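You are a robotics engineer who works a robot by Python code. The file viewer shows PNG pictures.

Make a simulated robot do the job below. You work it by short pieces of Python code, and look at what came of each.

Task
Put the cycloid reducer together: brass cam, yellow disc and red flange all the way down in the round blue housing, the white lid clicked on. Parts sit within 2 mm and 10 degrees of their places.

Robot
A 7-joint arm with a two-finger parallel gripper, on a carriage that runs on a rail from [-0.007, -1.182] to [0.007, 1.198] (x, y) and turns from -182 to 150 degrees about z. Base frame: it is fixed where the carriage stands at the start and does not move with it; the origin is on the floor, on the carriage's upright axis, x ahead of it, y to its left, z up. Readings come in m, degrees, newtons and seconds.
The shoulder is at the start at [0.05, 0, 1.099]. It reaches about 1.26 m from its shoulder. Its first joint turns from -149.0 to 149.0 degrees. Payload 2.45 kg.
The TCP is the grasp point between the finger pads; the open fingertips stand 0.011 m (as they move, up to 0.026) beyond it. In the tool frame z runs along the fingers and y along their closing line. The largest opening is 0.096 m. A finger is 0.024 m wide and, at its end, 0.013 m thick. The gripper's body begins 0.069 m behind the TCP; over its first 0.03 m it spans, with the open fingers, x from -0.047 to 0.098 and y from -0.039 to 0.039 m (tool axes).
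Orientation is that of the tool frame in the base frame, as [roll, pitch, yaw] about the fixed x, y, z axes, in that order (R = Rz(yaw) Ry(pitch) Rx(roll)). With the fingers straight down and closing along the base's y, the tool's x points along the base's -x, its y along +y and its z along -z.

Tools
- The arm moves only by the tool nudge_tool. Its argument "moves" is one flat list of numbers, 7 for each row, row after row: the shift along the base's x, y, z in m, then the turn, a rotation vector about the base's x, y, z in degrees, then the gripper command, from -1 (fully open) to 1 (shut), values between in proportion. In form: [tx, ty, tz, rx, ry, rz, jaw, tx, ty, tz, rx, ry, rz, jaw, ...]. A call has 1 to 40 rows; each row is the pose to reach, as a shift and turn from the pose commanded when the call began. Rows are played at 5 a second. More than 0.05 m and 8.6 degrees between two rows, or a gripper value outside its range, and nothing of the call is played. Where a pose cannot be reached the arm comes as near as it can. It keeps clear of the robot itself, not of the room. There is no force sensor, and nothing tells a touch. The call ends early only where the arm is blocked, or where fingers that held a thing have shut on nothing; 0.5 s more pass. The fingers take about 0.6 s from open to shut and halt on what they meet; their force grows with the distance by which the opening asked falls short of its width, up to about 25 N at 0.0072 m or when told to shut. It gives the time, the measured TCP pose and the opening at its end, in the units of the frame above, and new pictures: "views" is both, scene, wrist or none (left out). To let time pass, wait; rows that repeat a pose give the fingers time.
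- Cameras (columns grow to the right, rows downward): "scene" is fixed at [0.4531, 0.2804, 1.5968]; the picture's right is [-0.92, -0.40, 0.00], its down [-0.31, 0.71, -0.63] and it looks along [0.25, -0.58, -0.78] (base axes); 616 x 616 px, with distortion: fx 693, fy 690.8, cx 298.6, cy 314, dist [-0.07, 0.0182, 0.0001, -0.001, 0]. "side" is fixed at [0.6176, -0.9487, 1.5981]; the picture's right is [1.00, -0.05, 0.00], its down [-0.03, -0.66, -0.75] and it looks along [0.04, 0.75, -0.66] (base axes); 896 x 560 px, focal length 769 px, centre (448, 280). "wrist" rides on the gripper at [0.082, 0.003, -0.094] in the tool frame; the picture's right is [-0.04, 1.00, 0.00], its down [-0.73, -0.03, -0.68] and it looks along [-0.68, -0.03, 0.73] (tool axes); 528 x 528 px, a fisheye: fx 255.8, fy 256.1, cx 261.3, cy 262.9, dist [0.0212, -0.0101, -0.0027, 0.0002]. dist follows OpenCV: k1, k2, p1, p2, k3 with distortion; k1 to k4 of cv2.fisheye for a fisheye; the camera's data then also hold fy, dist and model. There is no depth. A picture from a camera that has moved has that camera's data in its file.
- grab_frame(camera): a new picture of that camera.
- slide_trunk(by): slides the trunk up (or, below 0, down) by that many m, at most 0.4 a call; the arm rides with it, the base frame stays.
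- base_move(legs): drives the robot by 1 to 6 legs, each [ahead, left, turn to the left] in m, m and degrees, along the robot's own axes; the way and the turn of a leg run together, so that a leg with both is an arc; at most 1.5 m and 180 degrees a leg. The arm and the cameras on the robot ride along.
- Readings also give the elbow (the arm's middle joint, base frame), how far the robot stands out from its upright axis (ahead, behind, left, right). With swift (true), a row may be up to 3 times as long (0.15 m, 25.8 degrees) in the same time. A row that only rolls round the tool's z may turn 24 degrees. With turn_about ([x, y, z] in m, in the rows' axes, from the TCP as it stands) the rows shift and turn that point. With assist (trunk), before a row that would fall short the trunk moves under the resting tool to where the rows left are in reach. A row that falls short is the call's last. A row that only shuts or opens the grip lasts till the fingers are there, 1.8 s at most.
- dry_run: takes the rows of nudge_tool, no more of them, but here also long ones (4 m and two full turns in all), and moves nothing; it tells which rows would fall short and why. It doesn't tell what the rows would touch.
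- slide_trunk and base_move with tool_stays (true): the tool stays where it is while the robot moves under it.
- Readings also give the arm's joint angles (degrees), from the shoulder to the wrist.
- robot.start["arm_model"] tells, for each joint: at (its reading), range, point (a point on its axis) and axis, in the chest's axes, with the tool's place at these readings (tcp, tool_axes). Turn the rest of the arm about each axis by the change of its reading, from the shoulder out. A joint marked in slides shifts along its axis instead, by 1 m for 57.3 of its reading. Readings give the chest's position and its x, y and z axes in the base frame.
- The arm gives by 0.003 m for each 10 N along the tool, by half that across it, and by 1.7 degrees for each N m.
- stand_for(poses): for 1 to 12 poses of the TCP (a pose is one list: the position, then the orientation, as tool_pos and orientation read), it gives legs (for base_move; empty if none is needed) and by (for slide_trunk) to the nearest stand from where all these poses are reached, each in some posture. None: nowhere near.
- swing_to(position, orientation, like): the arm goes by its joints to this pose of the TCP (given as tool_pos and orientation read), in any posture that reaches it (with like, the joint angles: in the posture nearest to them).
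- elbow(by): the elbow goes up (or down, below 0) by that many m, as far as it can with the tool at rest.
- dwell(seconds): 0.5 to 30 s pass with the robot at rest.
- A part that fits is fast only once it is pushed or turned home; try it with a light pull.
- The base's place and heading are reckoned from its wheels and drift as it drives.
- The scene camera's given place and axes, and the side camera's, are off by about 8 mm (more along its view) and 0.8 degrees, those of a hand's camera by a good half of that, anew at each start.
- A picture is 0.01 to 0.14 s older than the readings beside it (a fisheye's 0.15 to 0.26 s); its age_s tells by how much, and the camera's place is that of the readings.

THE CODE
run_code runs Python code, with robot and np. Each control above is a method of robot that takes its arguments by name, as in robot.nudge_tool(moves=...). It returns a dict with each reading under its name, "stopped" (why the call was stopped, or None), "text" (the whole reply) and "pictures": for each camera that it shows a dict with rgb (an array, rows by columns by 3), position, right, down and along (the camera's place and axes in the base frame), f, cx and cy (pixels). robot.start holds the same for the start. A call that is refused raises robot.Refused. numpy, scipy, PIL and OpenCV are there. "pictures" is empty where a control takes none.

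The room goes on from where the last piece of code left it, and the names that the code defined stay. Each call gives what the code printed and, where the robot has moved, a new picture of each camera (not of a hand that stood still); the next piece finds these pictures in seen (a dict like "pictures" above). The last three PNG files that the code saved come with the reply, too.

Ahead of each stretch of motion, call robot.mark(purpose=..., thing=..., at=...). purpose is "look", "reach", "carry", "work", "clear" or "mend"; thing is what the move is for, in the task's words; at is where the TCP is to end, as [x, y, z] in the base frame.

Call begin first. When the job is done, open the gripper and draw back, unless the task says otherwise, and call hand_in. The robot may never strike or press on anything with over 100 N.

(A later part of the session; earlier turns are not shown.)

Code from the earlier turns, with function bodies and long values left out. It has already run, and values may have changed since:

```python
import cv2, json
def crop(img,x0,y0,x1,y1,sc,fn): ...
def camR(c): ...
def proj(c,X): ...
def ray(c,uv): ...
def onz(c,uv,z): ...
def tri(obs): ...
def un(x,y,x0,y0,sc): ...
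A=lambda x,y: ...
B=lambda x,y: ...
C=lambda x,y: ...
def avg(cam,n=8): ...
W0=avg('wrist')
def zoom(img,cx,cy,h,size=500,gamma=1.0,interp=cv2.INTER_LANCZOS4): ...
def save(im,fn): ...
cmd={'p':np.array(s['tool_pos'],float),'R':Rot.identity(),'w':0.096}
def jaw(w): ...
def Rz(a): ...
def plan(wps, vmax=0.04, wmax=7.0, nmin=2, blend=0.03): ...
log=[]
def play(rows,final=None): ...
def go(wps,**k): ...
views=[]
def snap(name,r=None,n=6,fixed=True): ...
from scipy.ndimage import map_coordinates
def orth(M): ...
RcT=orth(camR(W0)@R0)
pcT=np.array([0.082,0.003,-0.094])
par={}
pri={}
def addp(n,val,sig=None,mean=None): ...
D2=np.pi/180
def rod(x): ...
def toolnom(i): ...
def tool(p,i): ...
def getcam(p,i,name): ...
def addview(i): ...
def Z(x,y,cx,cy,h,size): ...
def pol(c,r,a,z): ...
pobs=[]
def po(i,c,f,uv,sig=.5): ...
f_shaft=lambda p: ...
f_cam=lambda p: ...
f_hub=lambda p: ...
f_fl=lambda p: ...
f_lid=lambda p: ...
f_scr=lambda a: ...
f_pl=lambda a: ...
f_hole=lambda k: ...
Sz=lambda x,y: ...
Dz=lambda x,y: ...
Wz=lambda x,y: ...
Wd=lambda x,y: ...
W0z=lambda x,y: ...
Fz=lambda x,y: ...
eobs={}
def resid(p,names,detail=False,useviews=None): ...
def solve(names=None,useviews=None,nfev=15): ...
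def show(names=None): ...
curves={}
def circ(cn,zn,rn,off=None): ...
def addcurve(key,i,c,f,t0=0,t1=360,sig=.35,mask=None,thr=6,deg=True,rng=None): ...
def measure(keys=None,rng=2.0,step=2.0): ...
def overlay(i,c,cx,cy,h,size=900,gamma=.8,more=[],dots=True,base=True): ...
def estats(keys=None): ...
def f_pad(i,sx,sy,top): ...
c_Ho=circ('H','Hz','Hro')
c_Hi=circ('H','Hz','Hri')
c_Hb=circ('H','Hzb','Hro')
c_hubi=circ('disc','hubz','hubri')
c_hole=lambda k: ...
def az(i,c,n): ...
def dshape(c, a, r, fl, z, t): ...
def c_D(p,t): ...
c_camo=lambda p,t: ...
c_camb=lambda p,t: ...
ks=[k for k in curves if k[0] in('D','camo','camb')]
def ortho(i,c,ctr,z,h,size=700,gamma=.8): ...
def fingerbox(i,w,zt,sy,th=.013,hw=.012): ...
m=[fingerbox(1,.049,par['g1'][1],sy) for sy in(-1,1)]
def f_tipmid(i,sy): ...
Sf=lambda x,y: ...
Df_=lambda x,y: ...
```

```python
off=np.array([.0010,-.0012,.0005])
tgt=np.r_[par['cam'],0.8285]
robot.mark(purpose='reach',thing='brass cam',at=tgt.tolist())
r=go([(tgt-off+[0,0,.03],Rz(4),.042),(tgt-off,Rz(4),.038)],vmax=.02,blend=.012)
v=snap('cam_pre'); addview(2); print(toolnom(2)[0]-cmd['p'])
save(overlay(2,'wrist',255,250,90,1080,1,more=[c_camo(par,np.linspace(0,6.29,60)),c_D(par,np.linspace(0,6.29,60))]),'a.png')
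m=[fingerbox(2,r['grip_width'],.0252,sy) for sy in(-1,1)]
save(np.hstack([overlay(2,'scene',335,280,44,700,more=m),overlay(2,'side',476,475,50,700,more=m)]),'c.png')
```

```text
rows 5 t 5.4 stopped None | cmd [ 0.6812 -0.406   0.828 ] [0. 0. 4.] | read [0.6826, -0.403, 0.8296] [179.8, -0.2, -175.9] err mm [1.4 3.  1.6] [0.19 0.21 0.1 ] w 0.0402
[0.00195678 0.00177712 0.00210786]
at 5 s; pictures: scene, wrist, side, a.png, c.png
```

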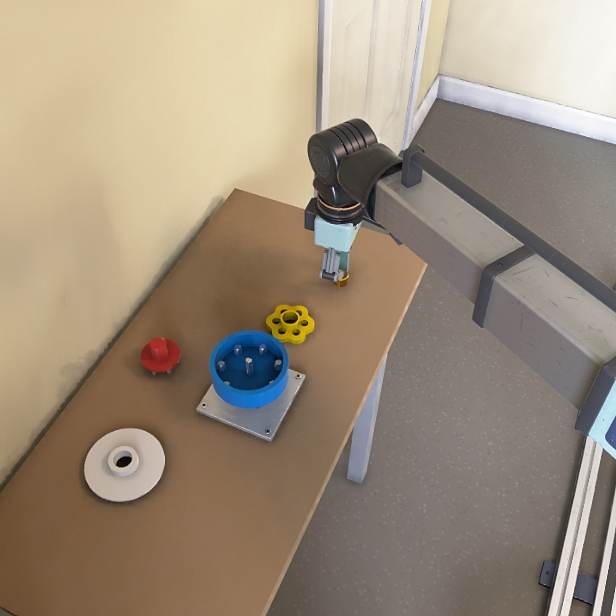

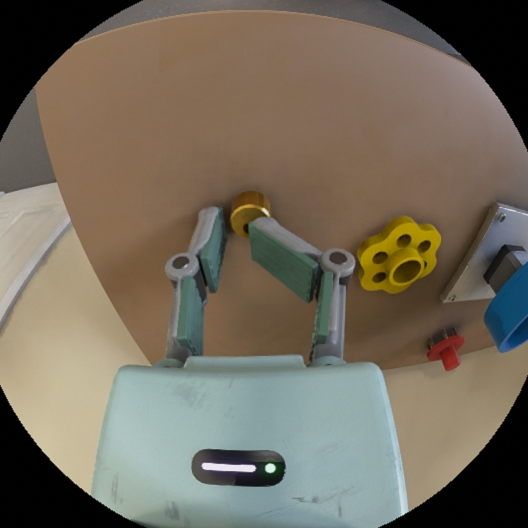

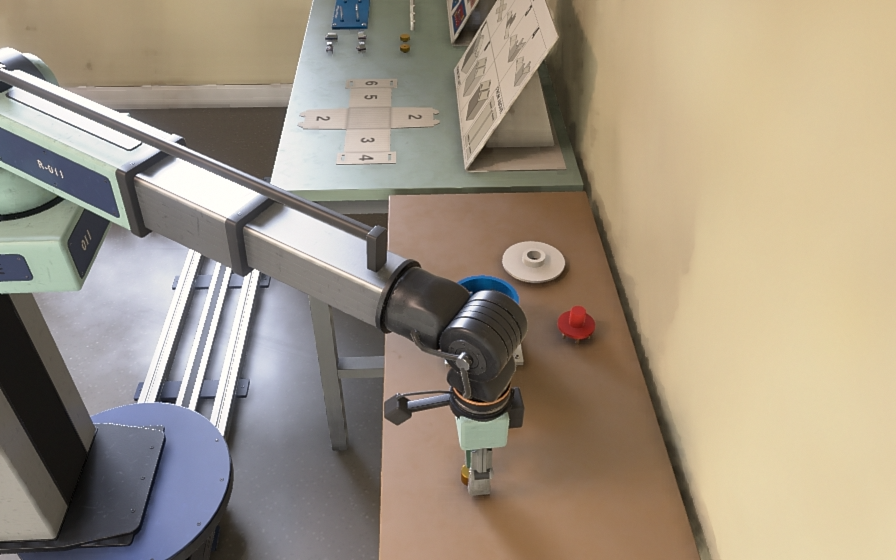

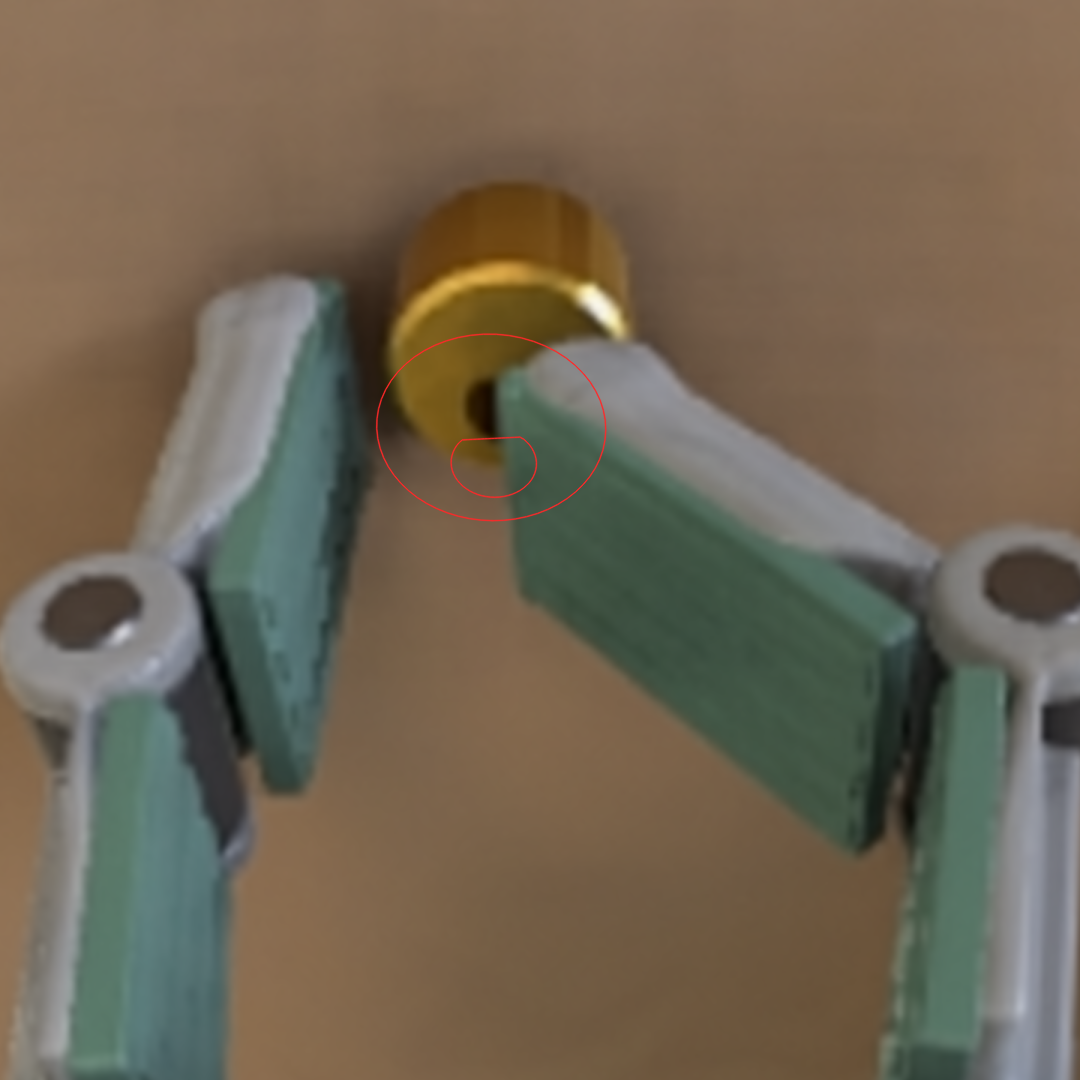

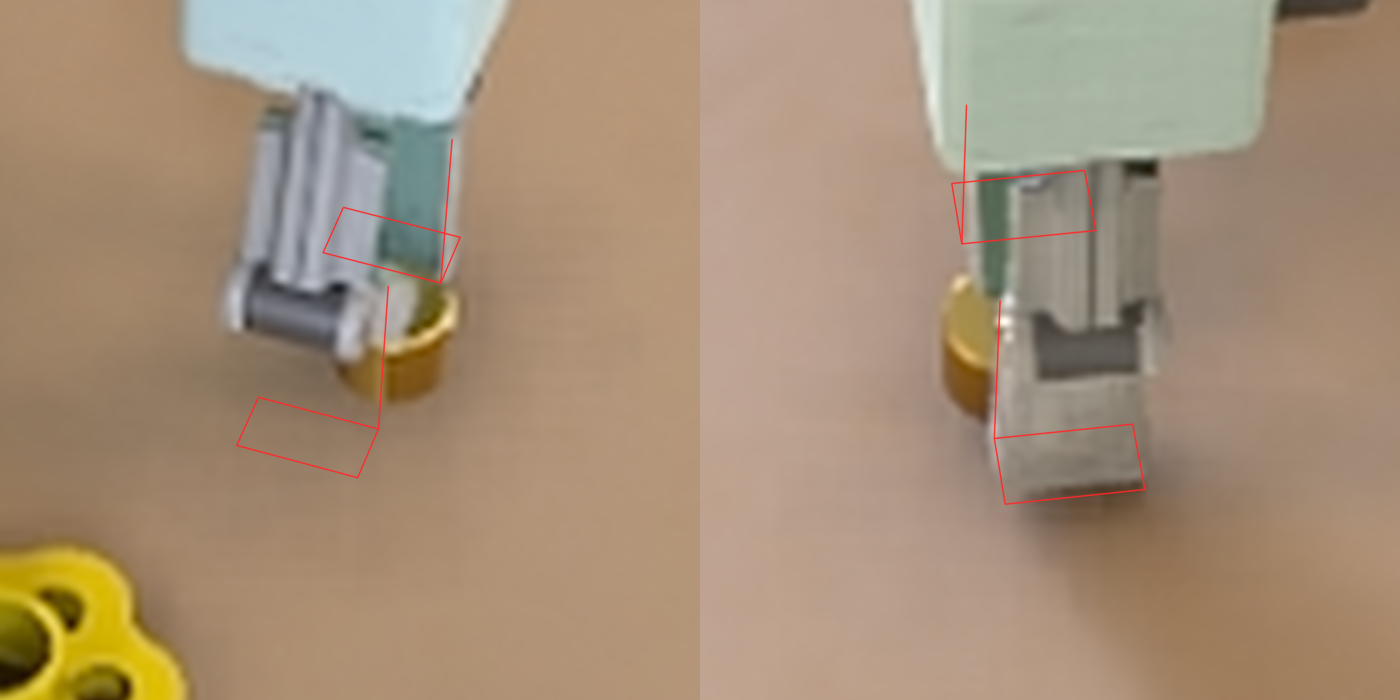

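```python
print(r['text']); print(log[0][1]['text'])
sv=dict(cmd); cmd.update(log[0][0]); print(plan([(tgt-off+[0,0,.03],Rz(4),.042),(tgt-off,Rz(4),.038)],vmax=.02,blend=.012).round(4)); cmd.update(sv)
i=2
addcurve('hubi',i,'wrist',c_hubi)
for k in (2,3,4,5): addcurve('hole%d'%k,i,'wrist',c_hole(k))
a=az(i,'wrist','H'); addcurve('Hb',i,'wrist',c_Hb,a-10,a+70)
ks=[k for k in curves if k[1]==2]
for rg in(3,1.5): measure(ks,rng=rg); print(solve(['v2'],useviews=[2]))
show(['v2']); estats(ks)
save(overlay(2,'wrist',264,264,264,1056,1),'a.png')
```

```text
t: 5.4
tool_pos: [0.6826, -0.403, 0.8296]
orientation: [179.8, -0.2, -175.9]
grip_width: 0.0402
joint angles: [32.5, 86.0, 7.5, 9.4, 0.0, -86.2, -36.6]
elbow: [0.6003, -0.3509, 1.0543]
joints allow a turn about the tool's z of: [200.0, -130.0]
trunk travel left (down, up): [-0.604, 0.106]
robot x, y, heading: [-0.0026, 0.0025, 0.2]
stands out: [0.735, 0.267, 1.409, 1.393]
chest position: [-0.0001, -0.0, 1.0992]
chest axes: [[1.0, -0.0001, 0.0003], [0.0001, 1.0, -0.0003], [-0.0003, 0.0003, 1.0]]
t: 3.6
tool_pos: [0.6815, -0.4001, 0.8962]
orientation: [-179.8, 0.0, -169.9]
grip_width: 0.049
joint angles: [32.3, 91.0, 7.3, 9.2, -0.2, -90.9, -42.3]
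elbow: [0.5984, -0.3458, 1.1122]
joints allow a turn about the tool's z of: [210.0, -130.0]
trunk travel left (down, up): [-0.604, 0.106]
robot x, y, heading: [-0.0026, 0.0025, 0.2]
stands out: [0.733, 0.267, 1.409, 1.393]
chest position: [0.0002, -0.0002, 1.0994]
chest axes: [[1.0, 0.0, 0.0], [0.0, 1.0, 0.0], [0.0, 0.0, 1.0]]
[[ 0.0002 -0.0012 -0.0071  0.      0.     -1.152  -0.0097]
 [ 0.0008 -0.004  -0.0244  0.      0.     -3.9598  0.0683]
 [ 0.0012 -0.0058 -0.0423  0.      0.     -5.8285  0.1378]
 [ 0.0012 -0.006  -0.0598  0.      0.     -6.      0.1883]
 [ 0.0012 -0.006  -0.067   0.      0.     -6.      0.2083]]
(np.float64(83.24615501052304), 154)
(np.float64(76.37778361503838), 154)
v2 [ 0.19 -2.12 -0.04  3.67  2.23 -2.16] +- [0.2  0.12 0.25 1.17 1.43 1.29]
('hubi', 2, 'wrist') 39 mean 0.07 sd 0.10
('hole2', 2, 'wrist') 19 mean 0.21 sd 0.23
('hole3', 2, 'wrist') 21 mean 0.16 sd 0.25
('hole4', 2, 'wrist') 20 mean 0.23 sd 0.18
('hole5', 2, 'wrist') 18 mean 0.05 sd 0.09
('Hb', 2, 'wrist') 31 mean 0.08 sd 0.16
at 5 s; pictures: a.png
```

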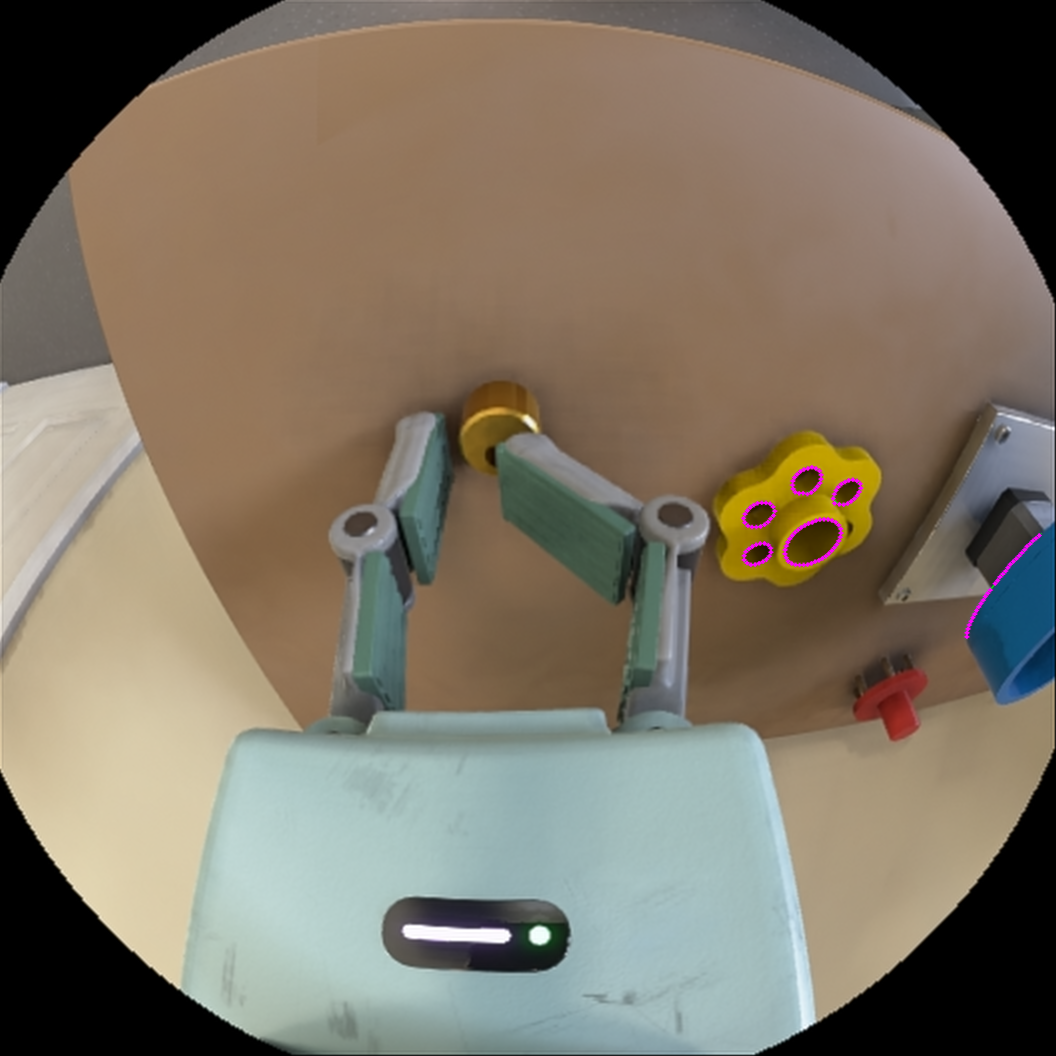

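```python
def camtool(p=None):
    p=p or par; d=p['he']; c={k:W0[k] for k in('f','fy','cx','cy','dist','model')}; M=(rod(d[3:])@RcT.T).T
    c.update(position=pcT+d[:3],right=M[0],down=M[1],along=M[2]); return c
def onx(uv,x):
    c=camtool(); d=ray(c,uv)[0]; return (c['position']+d*(x-c['position'][0])/d[0])
G=lambda x,y:Z(x,y,255,250,90,1080)
for n,uv,x in [('kL1',Fz(89,553),.015),('kR1',Fz(971,514),.015),('kL2',G(92,612),.015),('kR2',G(1035,585),.015),('tipin',G(503,378),.0115),('tipout',G(625,343),.0115),('padtop',G(885,645),.0115),('Ltip',G(340,283),.0115),('Ltop',G(245,592),.0115),('Lout',G(205,305),.0115)]:
    print(n,(onx(uv,x)*1e3).round(1))
print(onz(getcam(par,2,'wrist'),G(510,365),par['camz'][0]))
```

```text
kL1 [ 15.  -35.7 -24.7]
kR1 [ 15.   36.6 -24.4]
kL2 [ 15.  -28.3 -23. ]
kR2 [ 15.   35.9 -24.2]
tipin [11.5 -0.8  8. ]
tipout [11.5  9.5 12.6]
padtop [ 11.5  25.7 -25.7]
Ltip [ 11.5 -16.7  25.7]
Ltop [ 11.5 -18.8 -17.6]
Lout [ 11.5 -29.3  23.4]
[[ 0.67481905 -0.40746846  0.81558494]]
at 5 s; pictures: none, as the robot has not moved
```

```python
p0=cmd['p'].copy(); ey=Rz(4).apply([0,1,0]); ez=np.array([0,0,1.])
hov=np.array([.6748,-.4075,.8545])-off
wps=[(p0+ey*a*1e-3+ez*b*1e-3,Rz(4),.038) for a,b in[(-3.5,3.8),(-8,6.9),(-13,9.2),(-17,11.5),(-17.5,17)]]+[(p0+ey*-.014+ez*.024,Rz(4),.044),(hov,Rz(4),.056)]
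robot.mark(purpose='mend',thing='brass cam',at=hov.tolist())
r=go(wps,vmax=.005,blend=.002)
v=snap('cam_hover2'); addview(3); print(toolnom(3)[0]-cmd['p'])
def regtable(i,holes=(2,3,4,5),hb=(-10,70),rim=False):
    addcurve('hubi',i,'wrist',c_hubi)
    for k in holes: addcurve('hole%d'%k,i,'wrist',c_hole(k))
    a=az(i,'wrist','H'); addcurve('Hb',i,'wrist',c_Hb,a+hb[0],a+hb[1])
    ks=[k for k in curves if k[1]==i]
    for rg in(3,1.5): measure(ks,rng=rg); solve(['v%d'%i],useviews=[i])
    show(['v%d'%i]); estats(ks)
regtable(3,hb=(-30,70))
save(overlay(3,'wrist',255,230,90,1080,1,more=[c_camo(par,np.linspace(0,6.29,60)),c_D(par,np.linspace(0,6.29,60))]),'a.png')
```

```text
rows 14 t 8.7 stopped None | cmd [ 0.6738 -0.4063  0.854 ] [0. 0. 4.] | read [0.6746, -0.4067, 0.8545] [-180.0, -0.1, -175.9] err mm [ 0.8 -0.4  0.5] [-0.01  0.1   0.1 ] w 0.0571
[ 0.00039101 -0.00106054  0.0004063 ]
v3 [ 0.47 -1.06  0.26  0.38  0.85 -1.95] +- [0.22 0.12 0.28 1.2  1.42 1.23]
('hubi', 3, 'wrist') 36 mean 0.06 sd 0.10
('hole2', 3, 'wrist') 18 mean 0.06 sd 0.15
('hole3', 3, 'wrist') 19 mean 0.20 sd 0.17
('hole4', 3, 'wrist') 18 mean 0.21 sd 0.17
('hole5', 3, 'wrist') 15 mean -0.04 sd 0.45
('Hb', 3, 'wrist') 39 mean 0.02 sd 0.18
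at 9 s; pictures: scene, wrist, side, a.png
```

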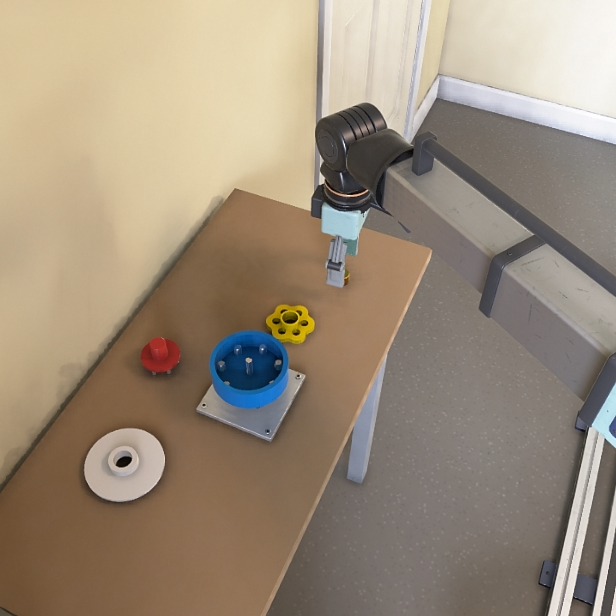

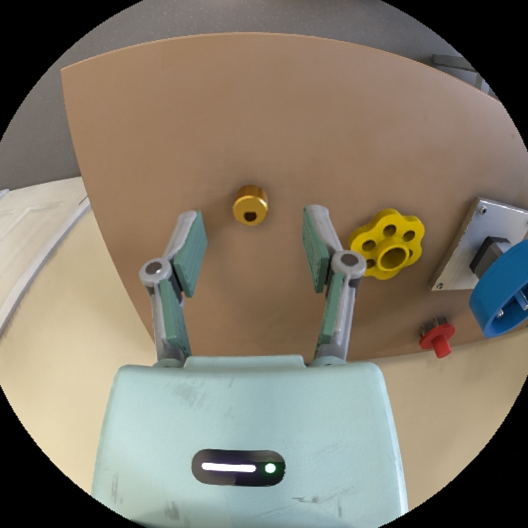

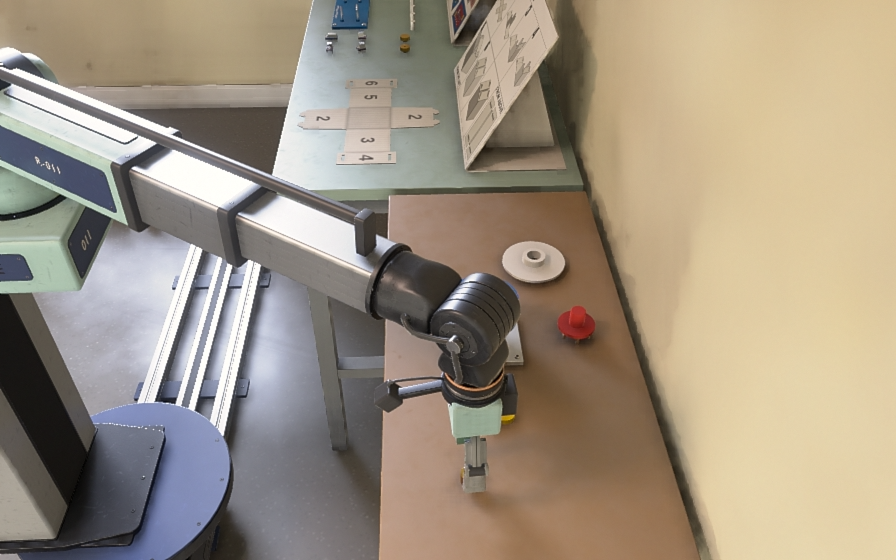

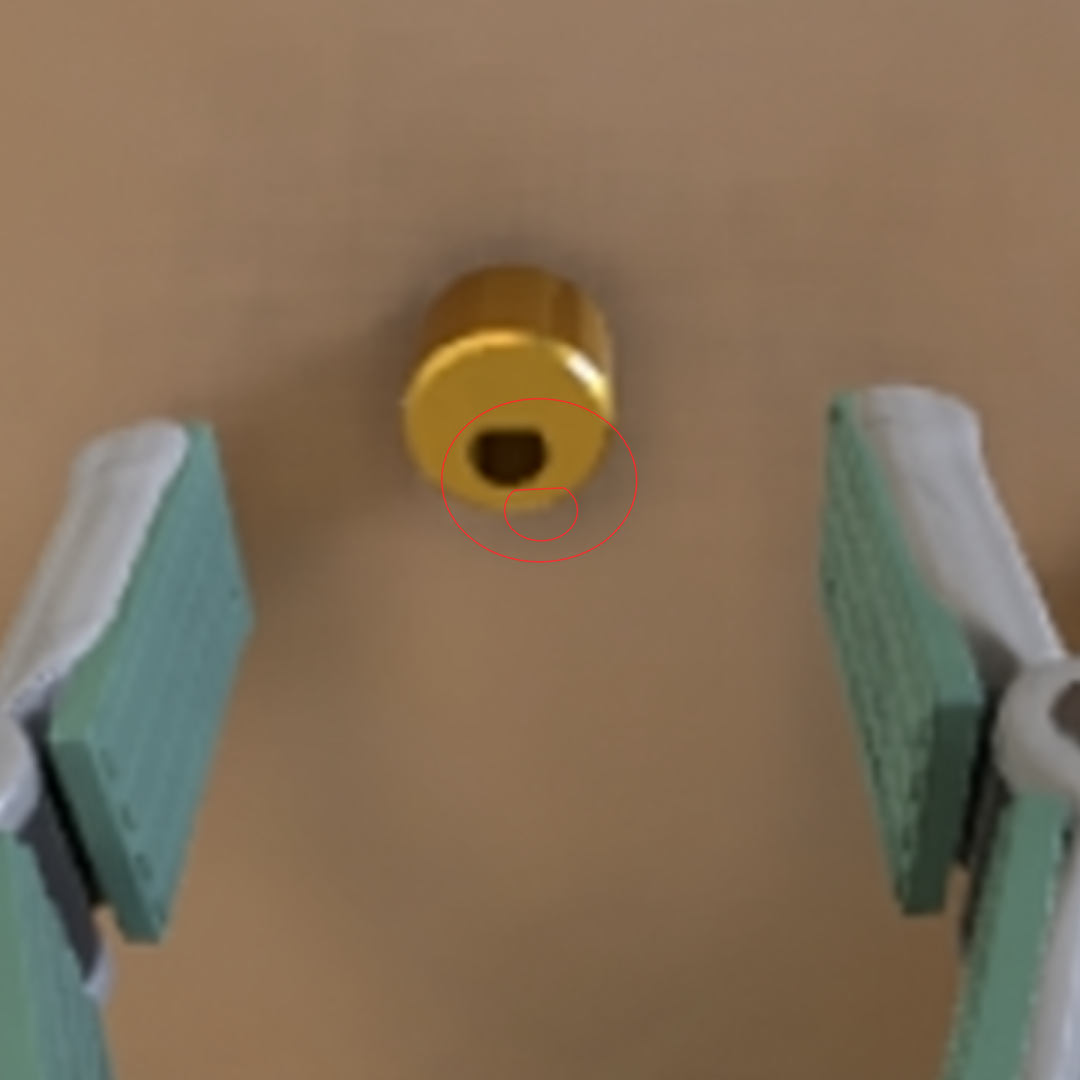

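```python
addp('cam2',onz(getcam(par,3,'wrist'),Z(510,422,255,230,90,1080),par['camz'][0])[0,:2]); addp('cama2',186*D2)
def c_D2(p,t):
    a=p['cama2'][0]; return dshape(p['cam2']-p['ecc'][0]*np.array([np.cos(a),np.sin(a)]),a,p['Dr'][0],p['Df'][0],p['camz'][0],t)
a=az(3,'wrist','cam2')
addcurve('D',3,'wrist',c_D2,sig=.25); addcurve('camo',3,'wrist',lambda p,t:pol(p['cam2'],p['camr'][0],t,p['camz'][0]-.0005),a+80,a+280,thr=4); addcurve('camb',3,'wrist',lambda p,t:pol(p['cam2'],p['camr'][0],t,p['tz'][0]+.0005),a-70,a+70,thr=4)
ks=[k for k in curves if k[1]==3]
for rg in(2,1.5): measure(ks,rng=rg,step=1.5); solve(['cam2','cama2'],useviews=[3])
for i in range(4): pri['v%d'%i]=(np.zeros(6),np.array([.0008]*3+[.15*D2]*3))
addp('g3',[.057,.0232],[.001,.001]); G3=lambda x,y:Z(x,y,255,230,90,1080)
for a,uv in [((1,-1,0),(210,427)),((-1,-1,0),(254,612)),((1,-1,1),(86,742)),((-1,-1,1),(159,941)),((1,1,0),(830,399)),((-1,1,0),(822,585)),((1,1,1),(940,705)),((-1,1,1),(906,914))]: po(3,'wrist',f_pad(3,*a),G3(*uv))
print(solve()); show(['he','v0','v1','v2','v3','H','Hz','shz','cam2','camz','camr','ecc','Dr','Df','tz','pad','g1','g3']); print(par['cama2']/D2, tool(par,3)[0], tool(par,3)[0]-cmd['p'])
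save(np.hstack([overlay(3,'wrist',250,205,25,700,1),ortho(3,'wrist',par['cam2'],par['camz'][0],.014)]),'a.png')
```

```text
(np.float64(628.4614793984865), 1777)
he [  0.4    4.57  -5.   -11.31   2.01   6.66] +- [0.47 0.29 0.91 1.44 1.81 2.31]
v0 [-0.34  0.23 -0.   -0.12 -1.61  2.09] +- [0.71 0.71 0.74 1.65 1.92 1.61]
v1 [ 0.04  1.06  0.04 -1.08 -0.    0.51] +- [0.49 0.46 0.5  1.46 1.74 1.64]
v2 [ 0.06 -1.08 -0.27  3.07  1.92 -1.28] +- [0.5  0.46 0.54 1.87 2.09 1.95]
v3 [ 0.29 -0.03  0.27 -1.31  0.3  -0.88] +- [0.49 0.45 0.51 1.68 2.01 1.88]
H [ 709.25 -167.05] +- [0.88 0.91]
Hz [876.18] +- [1.]
shz [879.74] +- [1.1]
cam2 [ 675.06 -409.79] +- [0.6  0.47]
camz [815.28] +- [1.02]
camr [10.52] +- [0.07]
ecc [3.36] +- [0.11]
Dr [3.98] +- [0.04]
Df [2.97] +- [0.09]
tz [797.12] +- [1.05]
pad [11.27 42.91 11.21  1.69] +- [0.15 0.31 0.14 0.15]
g1 [49.4  24.31] +- [0.35 0.7 ]
g3 [57.6  23.15] +- [0.37 0.7 ]
[183.97807379] [ 0.6744824  -0.40739506  0.85467228] [ 0.0006824  -0.00109506  0.00067228]
at 9 s; pictures: a.png
```

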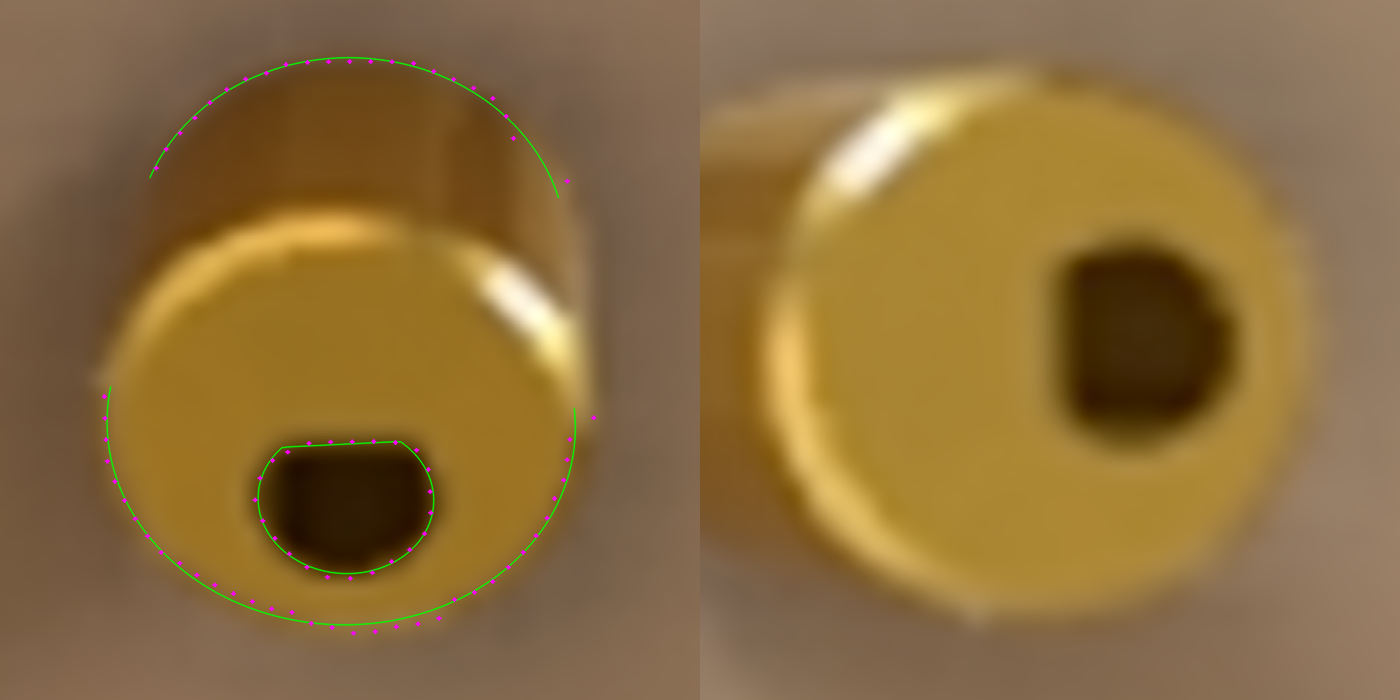

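```python
tgt=np.r_[par['cam2'],0.827]; off=tool(par,3)[0]-cmd['p']
robot.mark(purpose='reach',thing='brass cam',at=tgt.tolist())
r=go([(tgt-off,Rz(4),.050)],vmax=.007)
v=snap('cam_pre2'); addview(4); pri['v4']=pri['v3']; print(toolnom(4)[0]-cmd['p'])
regtable(4)
i=4;a=az(i,'wrist','cam2')
for k in('D','camo','camb'): curves[(k,4,'wrist')]=dict(curves[(k,3,'wrist')],i=4)
ks=[k for k in curves if k[1]==4]
for rg in(2,1.5): measure(ks,rng=rg,step=1.5); solve(['v4'],useviews=[4])
show(['v4']); t,Rt=tool(par,4); print(t,'cam in tool',Rt.T@(np.r_[par['cam2'],par['camz']]-t))
save(overlay(4,'wrist',255,250,90,1080,1),'a.png')
```

```text
rows 6 t 10.5 stopped None | cmd [ 0.6744 -0.4087  0.8263] [0. 0. 4.] | read [0.6742, -0.4084, 0.827] [-180.0, -0.1, -175.9] err mm [-0.2  0.3  0.7] [-0.01  0.1   0.1 ] w 0.0495
[-0.00018287  0.00025518 -0.00041709]
v4 [ 0.89 -0.13 -0.37 -1.12  0.83 -1.37] +- [0.28 0.16 0.35 1.54 1.93 1.76]
('hubi', 4, 'wrist') 38 mean 0.00 sd 0.10
('hole2', 4, 'wrist') 19 mean 0.05 sd 0.16
('hole3', 4, 'wrist') 20 mean 0.04 sd 0.16
('hole4', 4, 'wrist') 20 mean 0.15 sd 0.11
('hole5', 4, 'wrist') 18 mean -0.04 sd 0.18
('Hb', 4, 'wrist') 31 mean 0.02 sd 0.29
v4 [ 0.36 -0.41 -0.04 -2.01 -1.17 -2.94] +- [0.1  0.03 0.13 0.83 1.32 0.68]
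[ 0.67455541 -0.40885426  0.82586984] cam in tool [-0.00043417 -0.00096243  0.01058598]
at 11 s; pictures: scene, wrist, side, a.png
```

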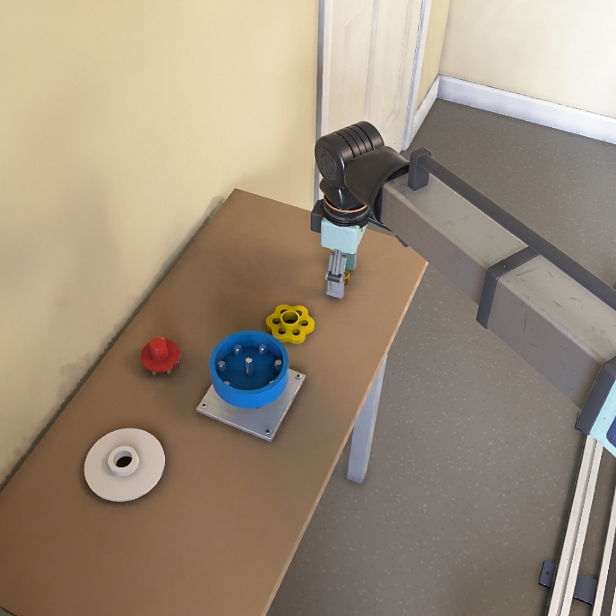

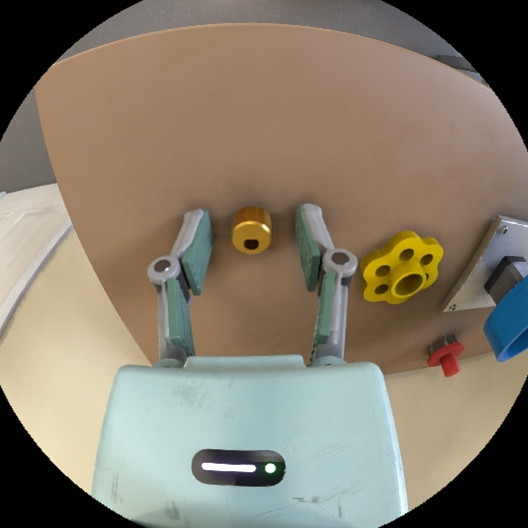

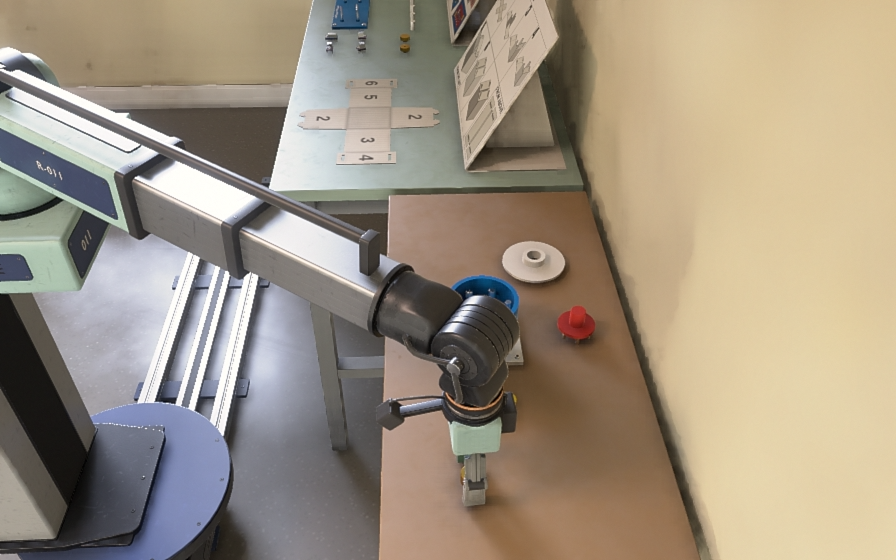

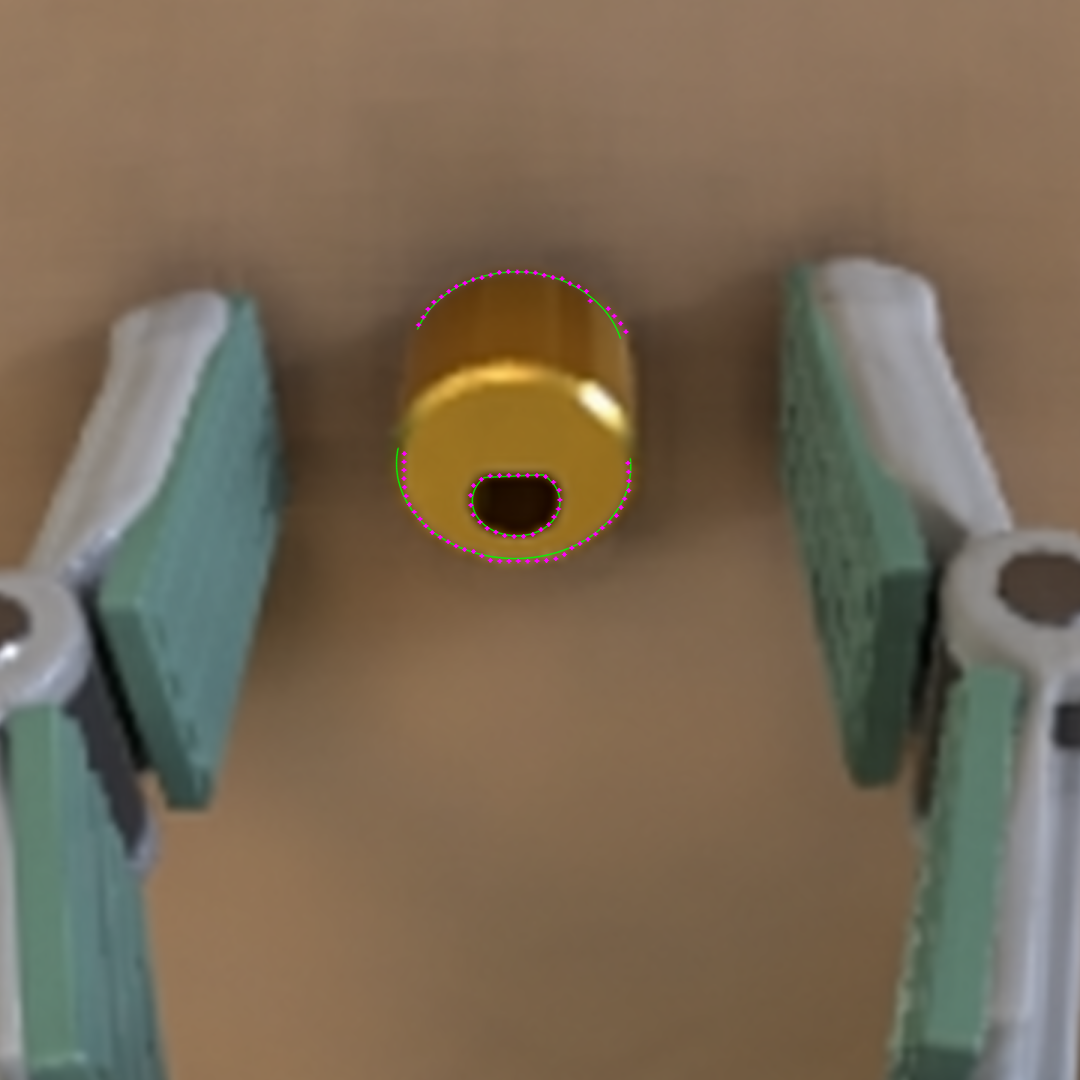

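```python
r=play([[0,0,0,0,0,0,1]])
v=snap('cam_grip'); 
def addview(i): addp('v%d'%i,np.zeros(6),[.0008]*3+[.15*D2]*3)
addview(5); print(toolnom(5)[0]-cmd['p']); regtable(5)
TT=np.linspace(0,2*np.pi,80)
save(overlay(5,'wrist',255,240,60,1080,1,more=[c_D2(par,TT),pol(par['cam2'],par['camr'][0],TT,par['tz'][0]+.0005)]),'a.png')
```

```text
rows 1 t 11.3 stopped None | cmd [ 0.6744 -0.4087  0.8263] [0. 0. 4.] | read [0.6741, -0.4084, 0.8272] [-180.0, -0.1, -175.9] err mm [-0.3  0.3  0.9] [-0.01  0.1   0.1 ] w 0.0219
[-0.00027911  0.00023947 -0.00031434]
v5 [ 1.22 -0.09 -0.32 -1.73 -0.54 -0.75] +- [0.28 0.16 0.35 1.53 1.91 1.75]
('hubi', 5, 'wrist') 38 mean 0.01 sd 0.10
('hole2', 5, 'wrist') 19 mean -0.03 sd 0.13
('hole3', 5, 'wrist') 20 mean -0.05 sd 0.24
('hole4', 5, 'wrist') 20 mean 0.08 sd 0.21
('hole5', 5, 'wrist') 18 mean -0.02 sd 0.12
('Hb', 5, 'wrist') 31 mean 0.01 sd 0.24
at 11 s; pictures: scene, wrist, side, a.png
```

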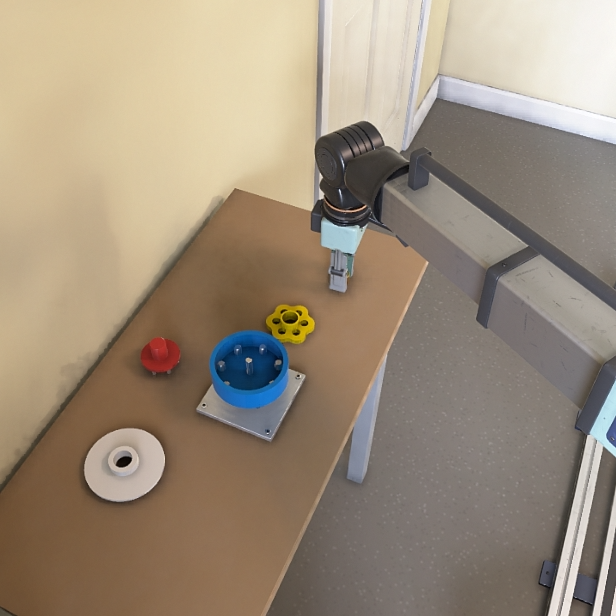

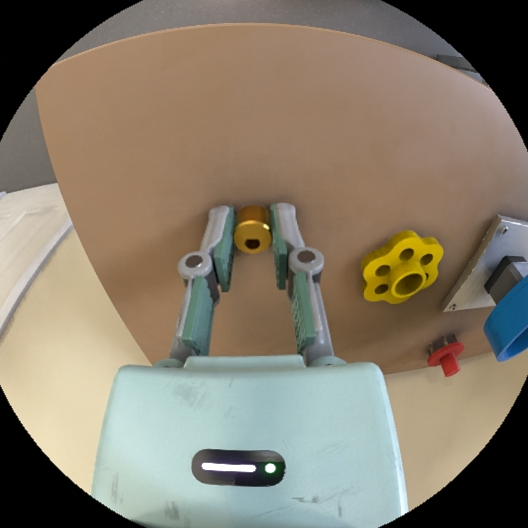

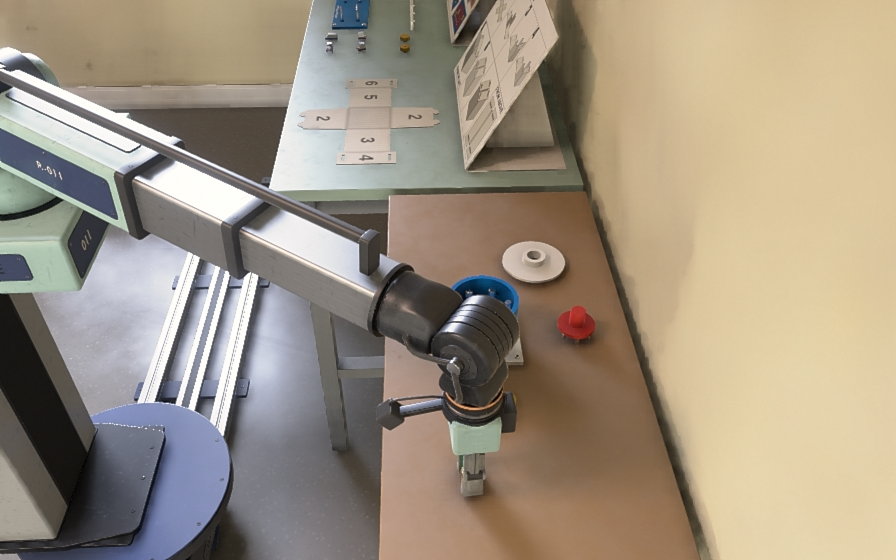

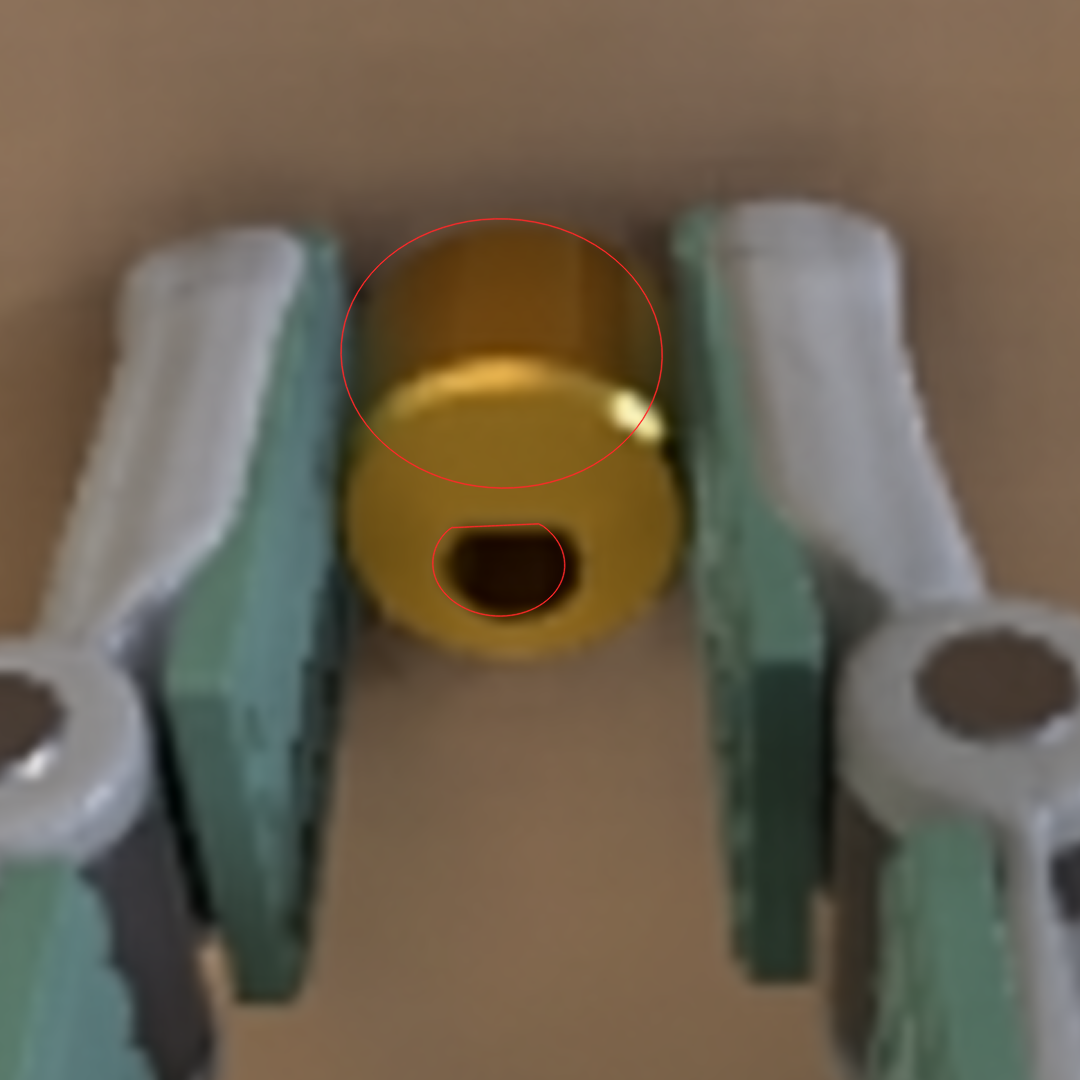

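```python
p0=cmd['p'].copy(); tgt=np.array([.7100,-.1700,.948])
wps=[(p0+[0,0,.045],Rz(10),0),([.690,-.31,.945],Rz(55),0),(tgt,Rz(105),0)]
rows=plan(wps,vmax=.03,wmax=8,blend=.03); print(robot.dry_run(moves=[float(x) for x in rows.ravel()])['text'])
robot.mark(purpose='carry',thing='brass cam',at=tgt.tolist())
r=play(rows)
v=snap('cam_over'); addview(6); print(toolnom(6)[0]-cmd['p'])
m=[c_Hi(par,TT),c_Ho(par,TT),f_shaft(par)]
save(overlay(6,'wrist',255,200,100,1100,.8,more=m),'a.png')
save(np.hstack([overlay(6,'scene',249,345,60,800,more=m),overlay(6,'side',482,285,60,800,more=m)]),'c.png')
```

```text
every row is in reach
rows 19 t 15.6 stopped None | cmd [ 0.71  -0.17   0.948] [  0.   0. 105.] | read [0.7111, -0.1698, 0.9474] [-179.9, -0.3, -75.0] err mm [ 1.1  0.2 -0.6] [-0.26 -0.17  0.  ] w 0.0219
[ 0.00006992 -0.00016563  0.00097106]
at 16 s; pictures: scene, wrist, side, a.png, c.png
```

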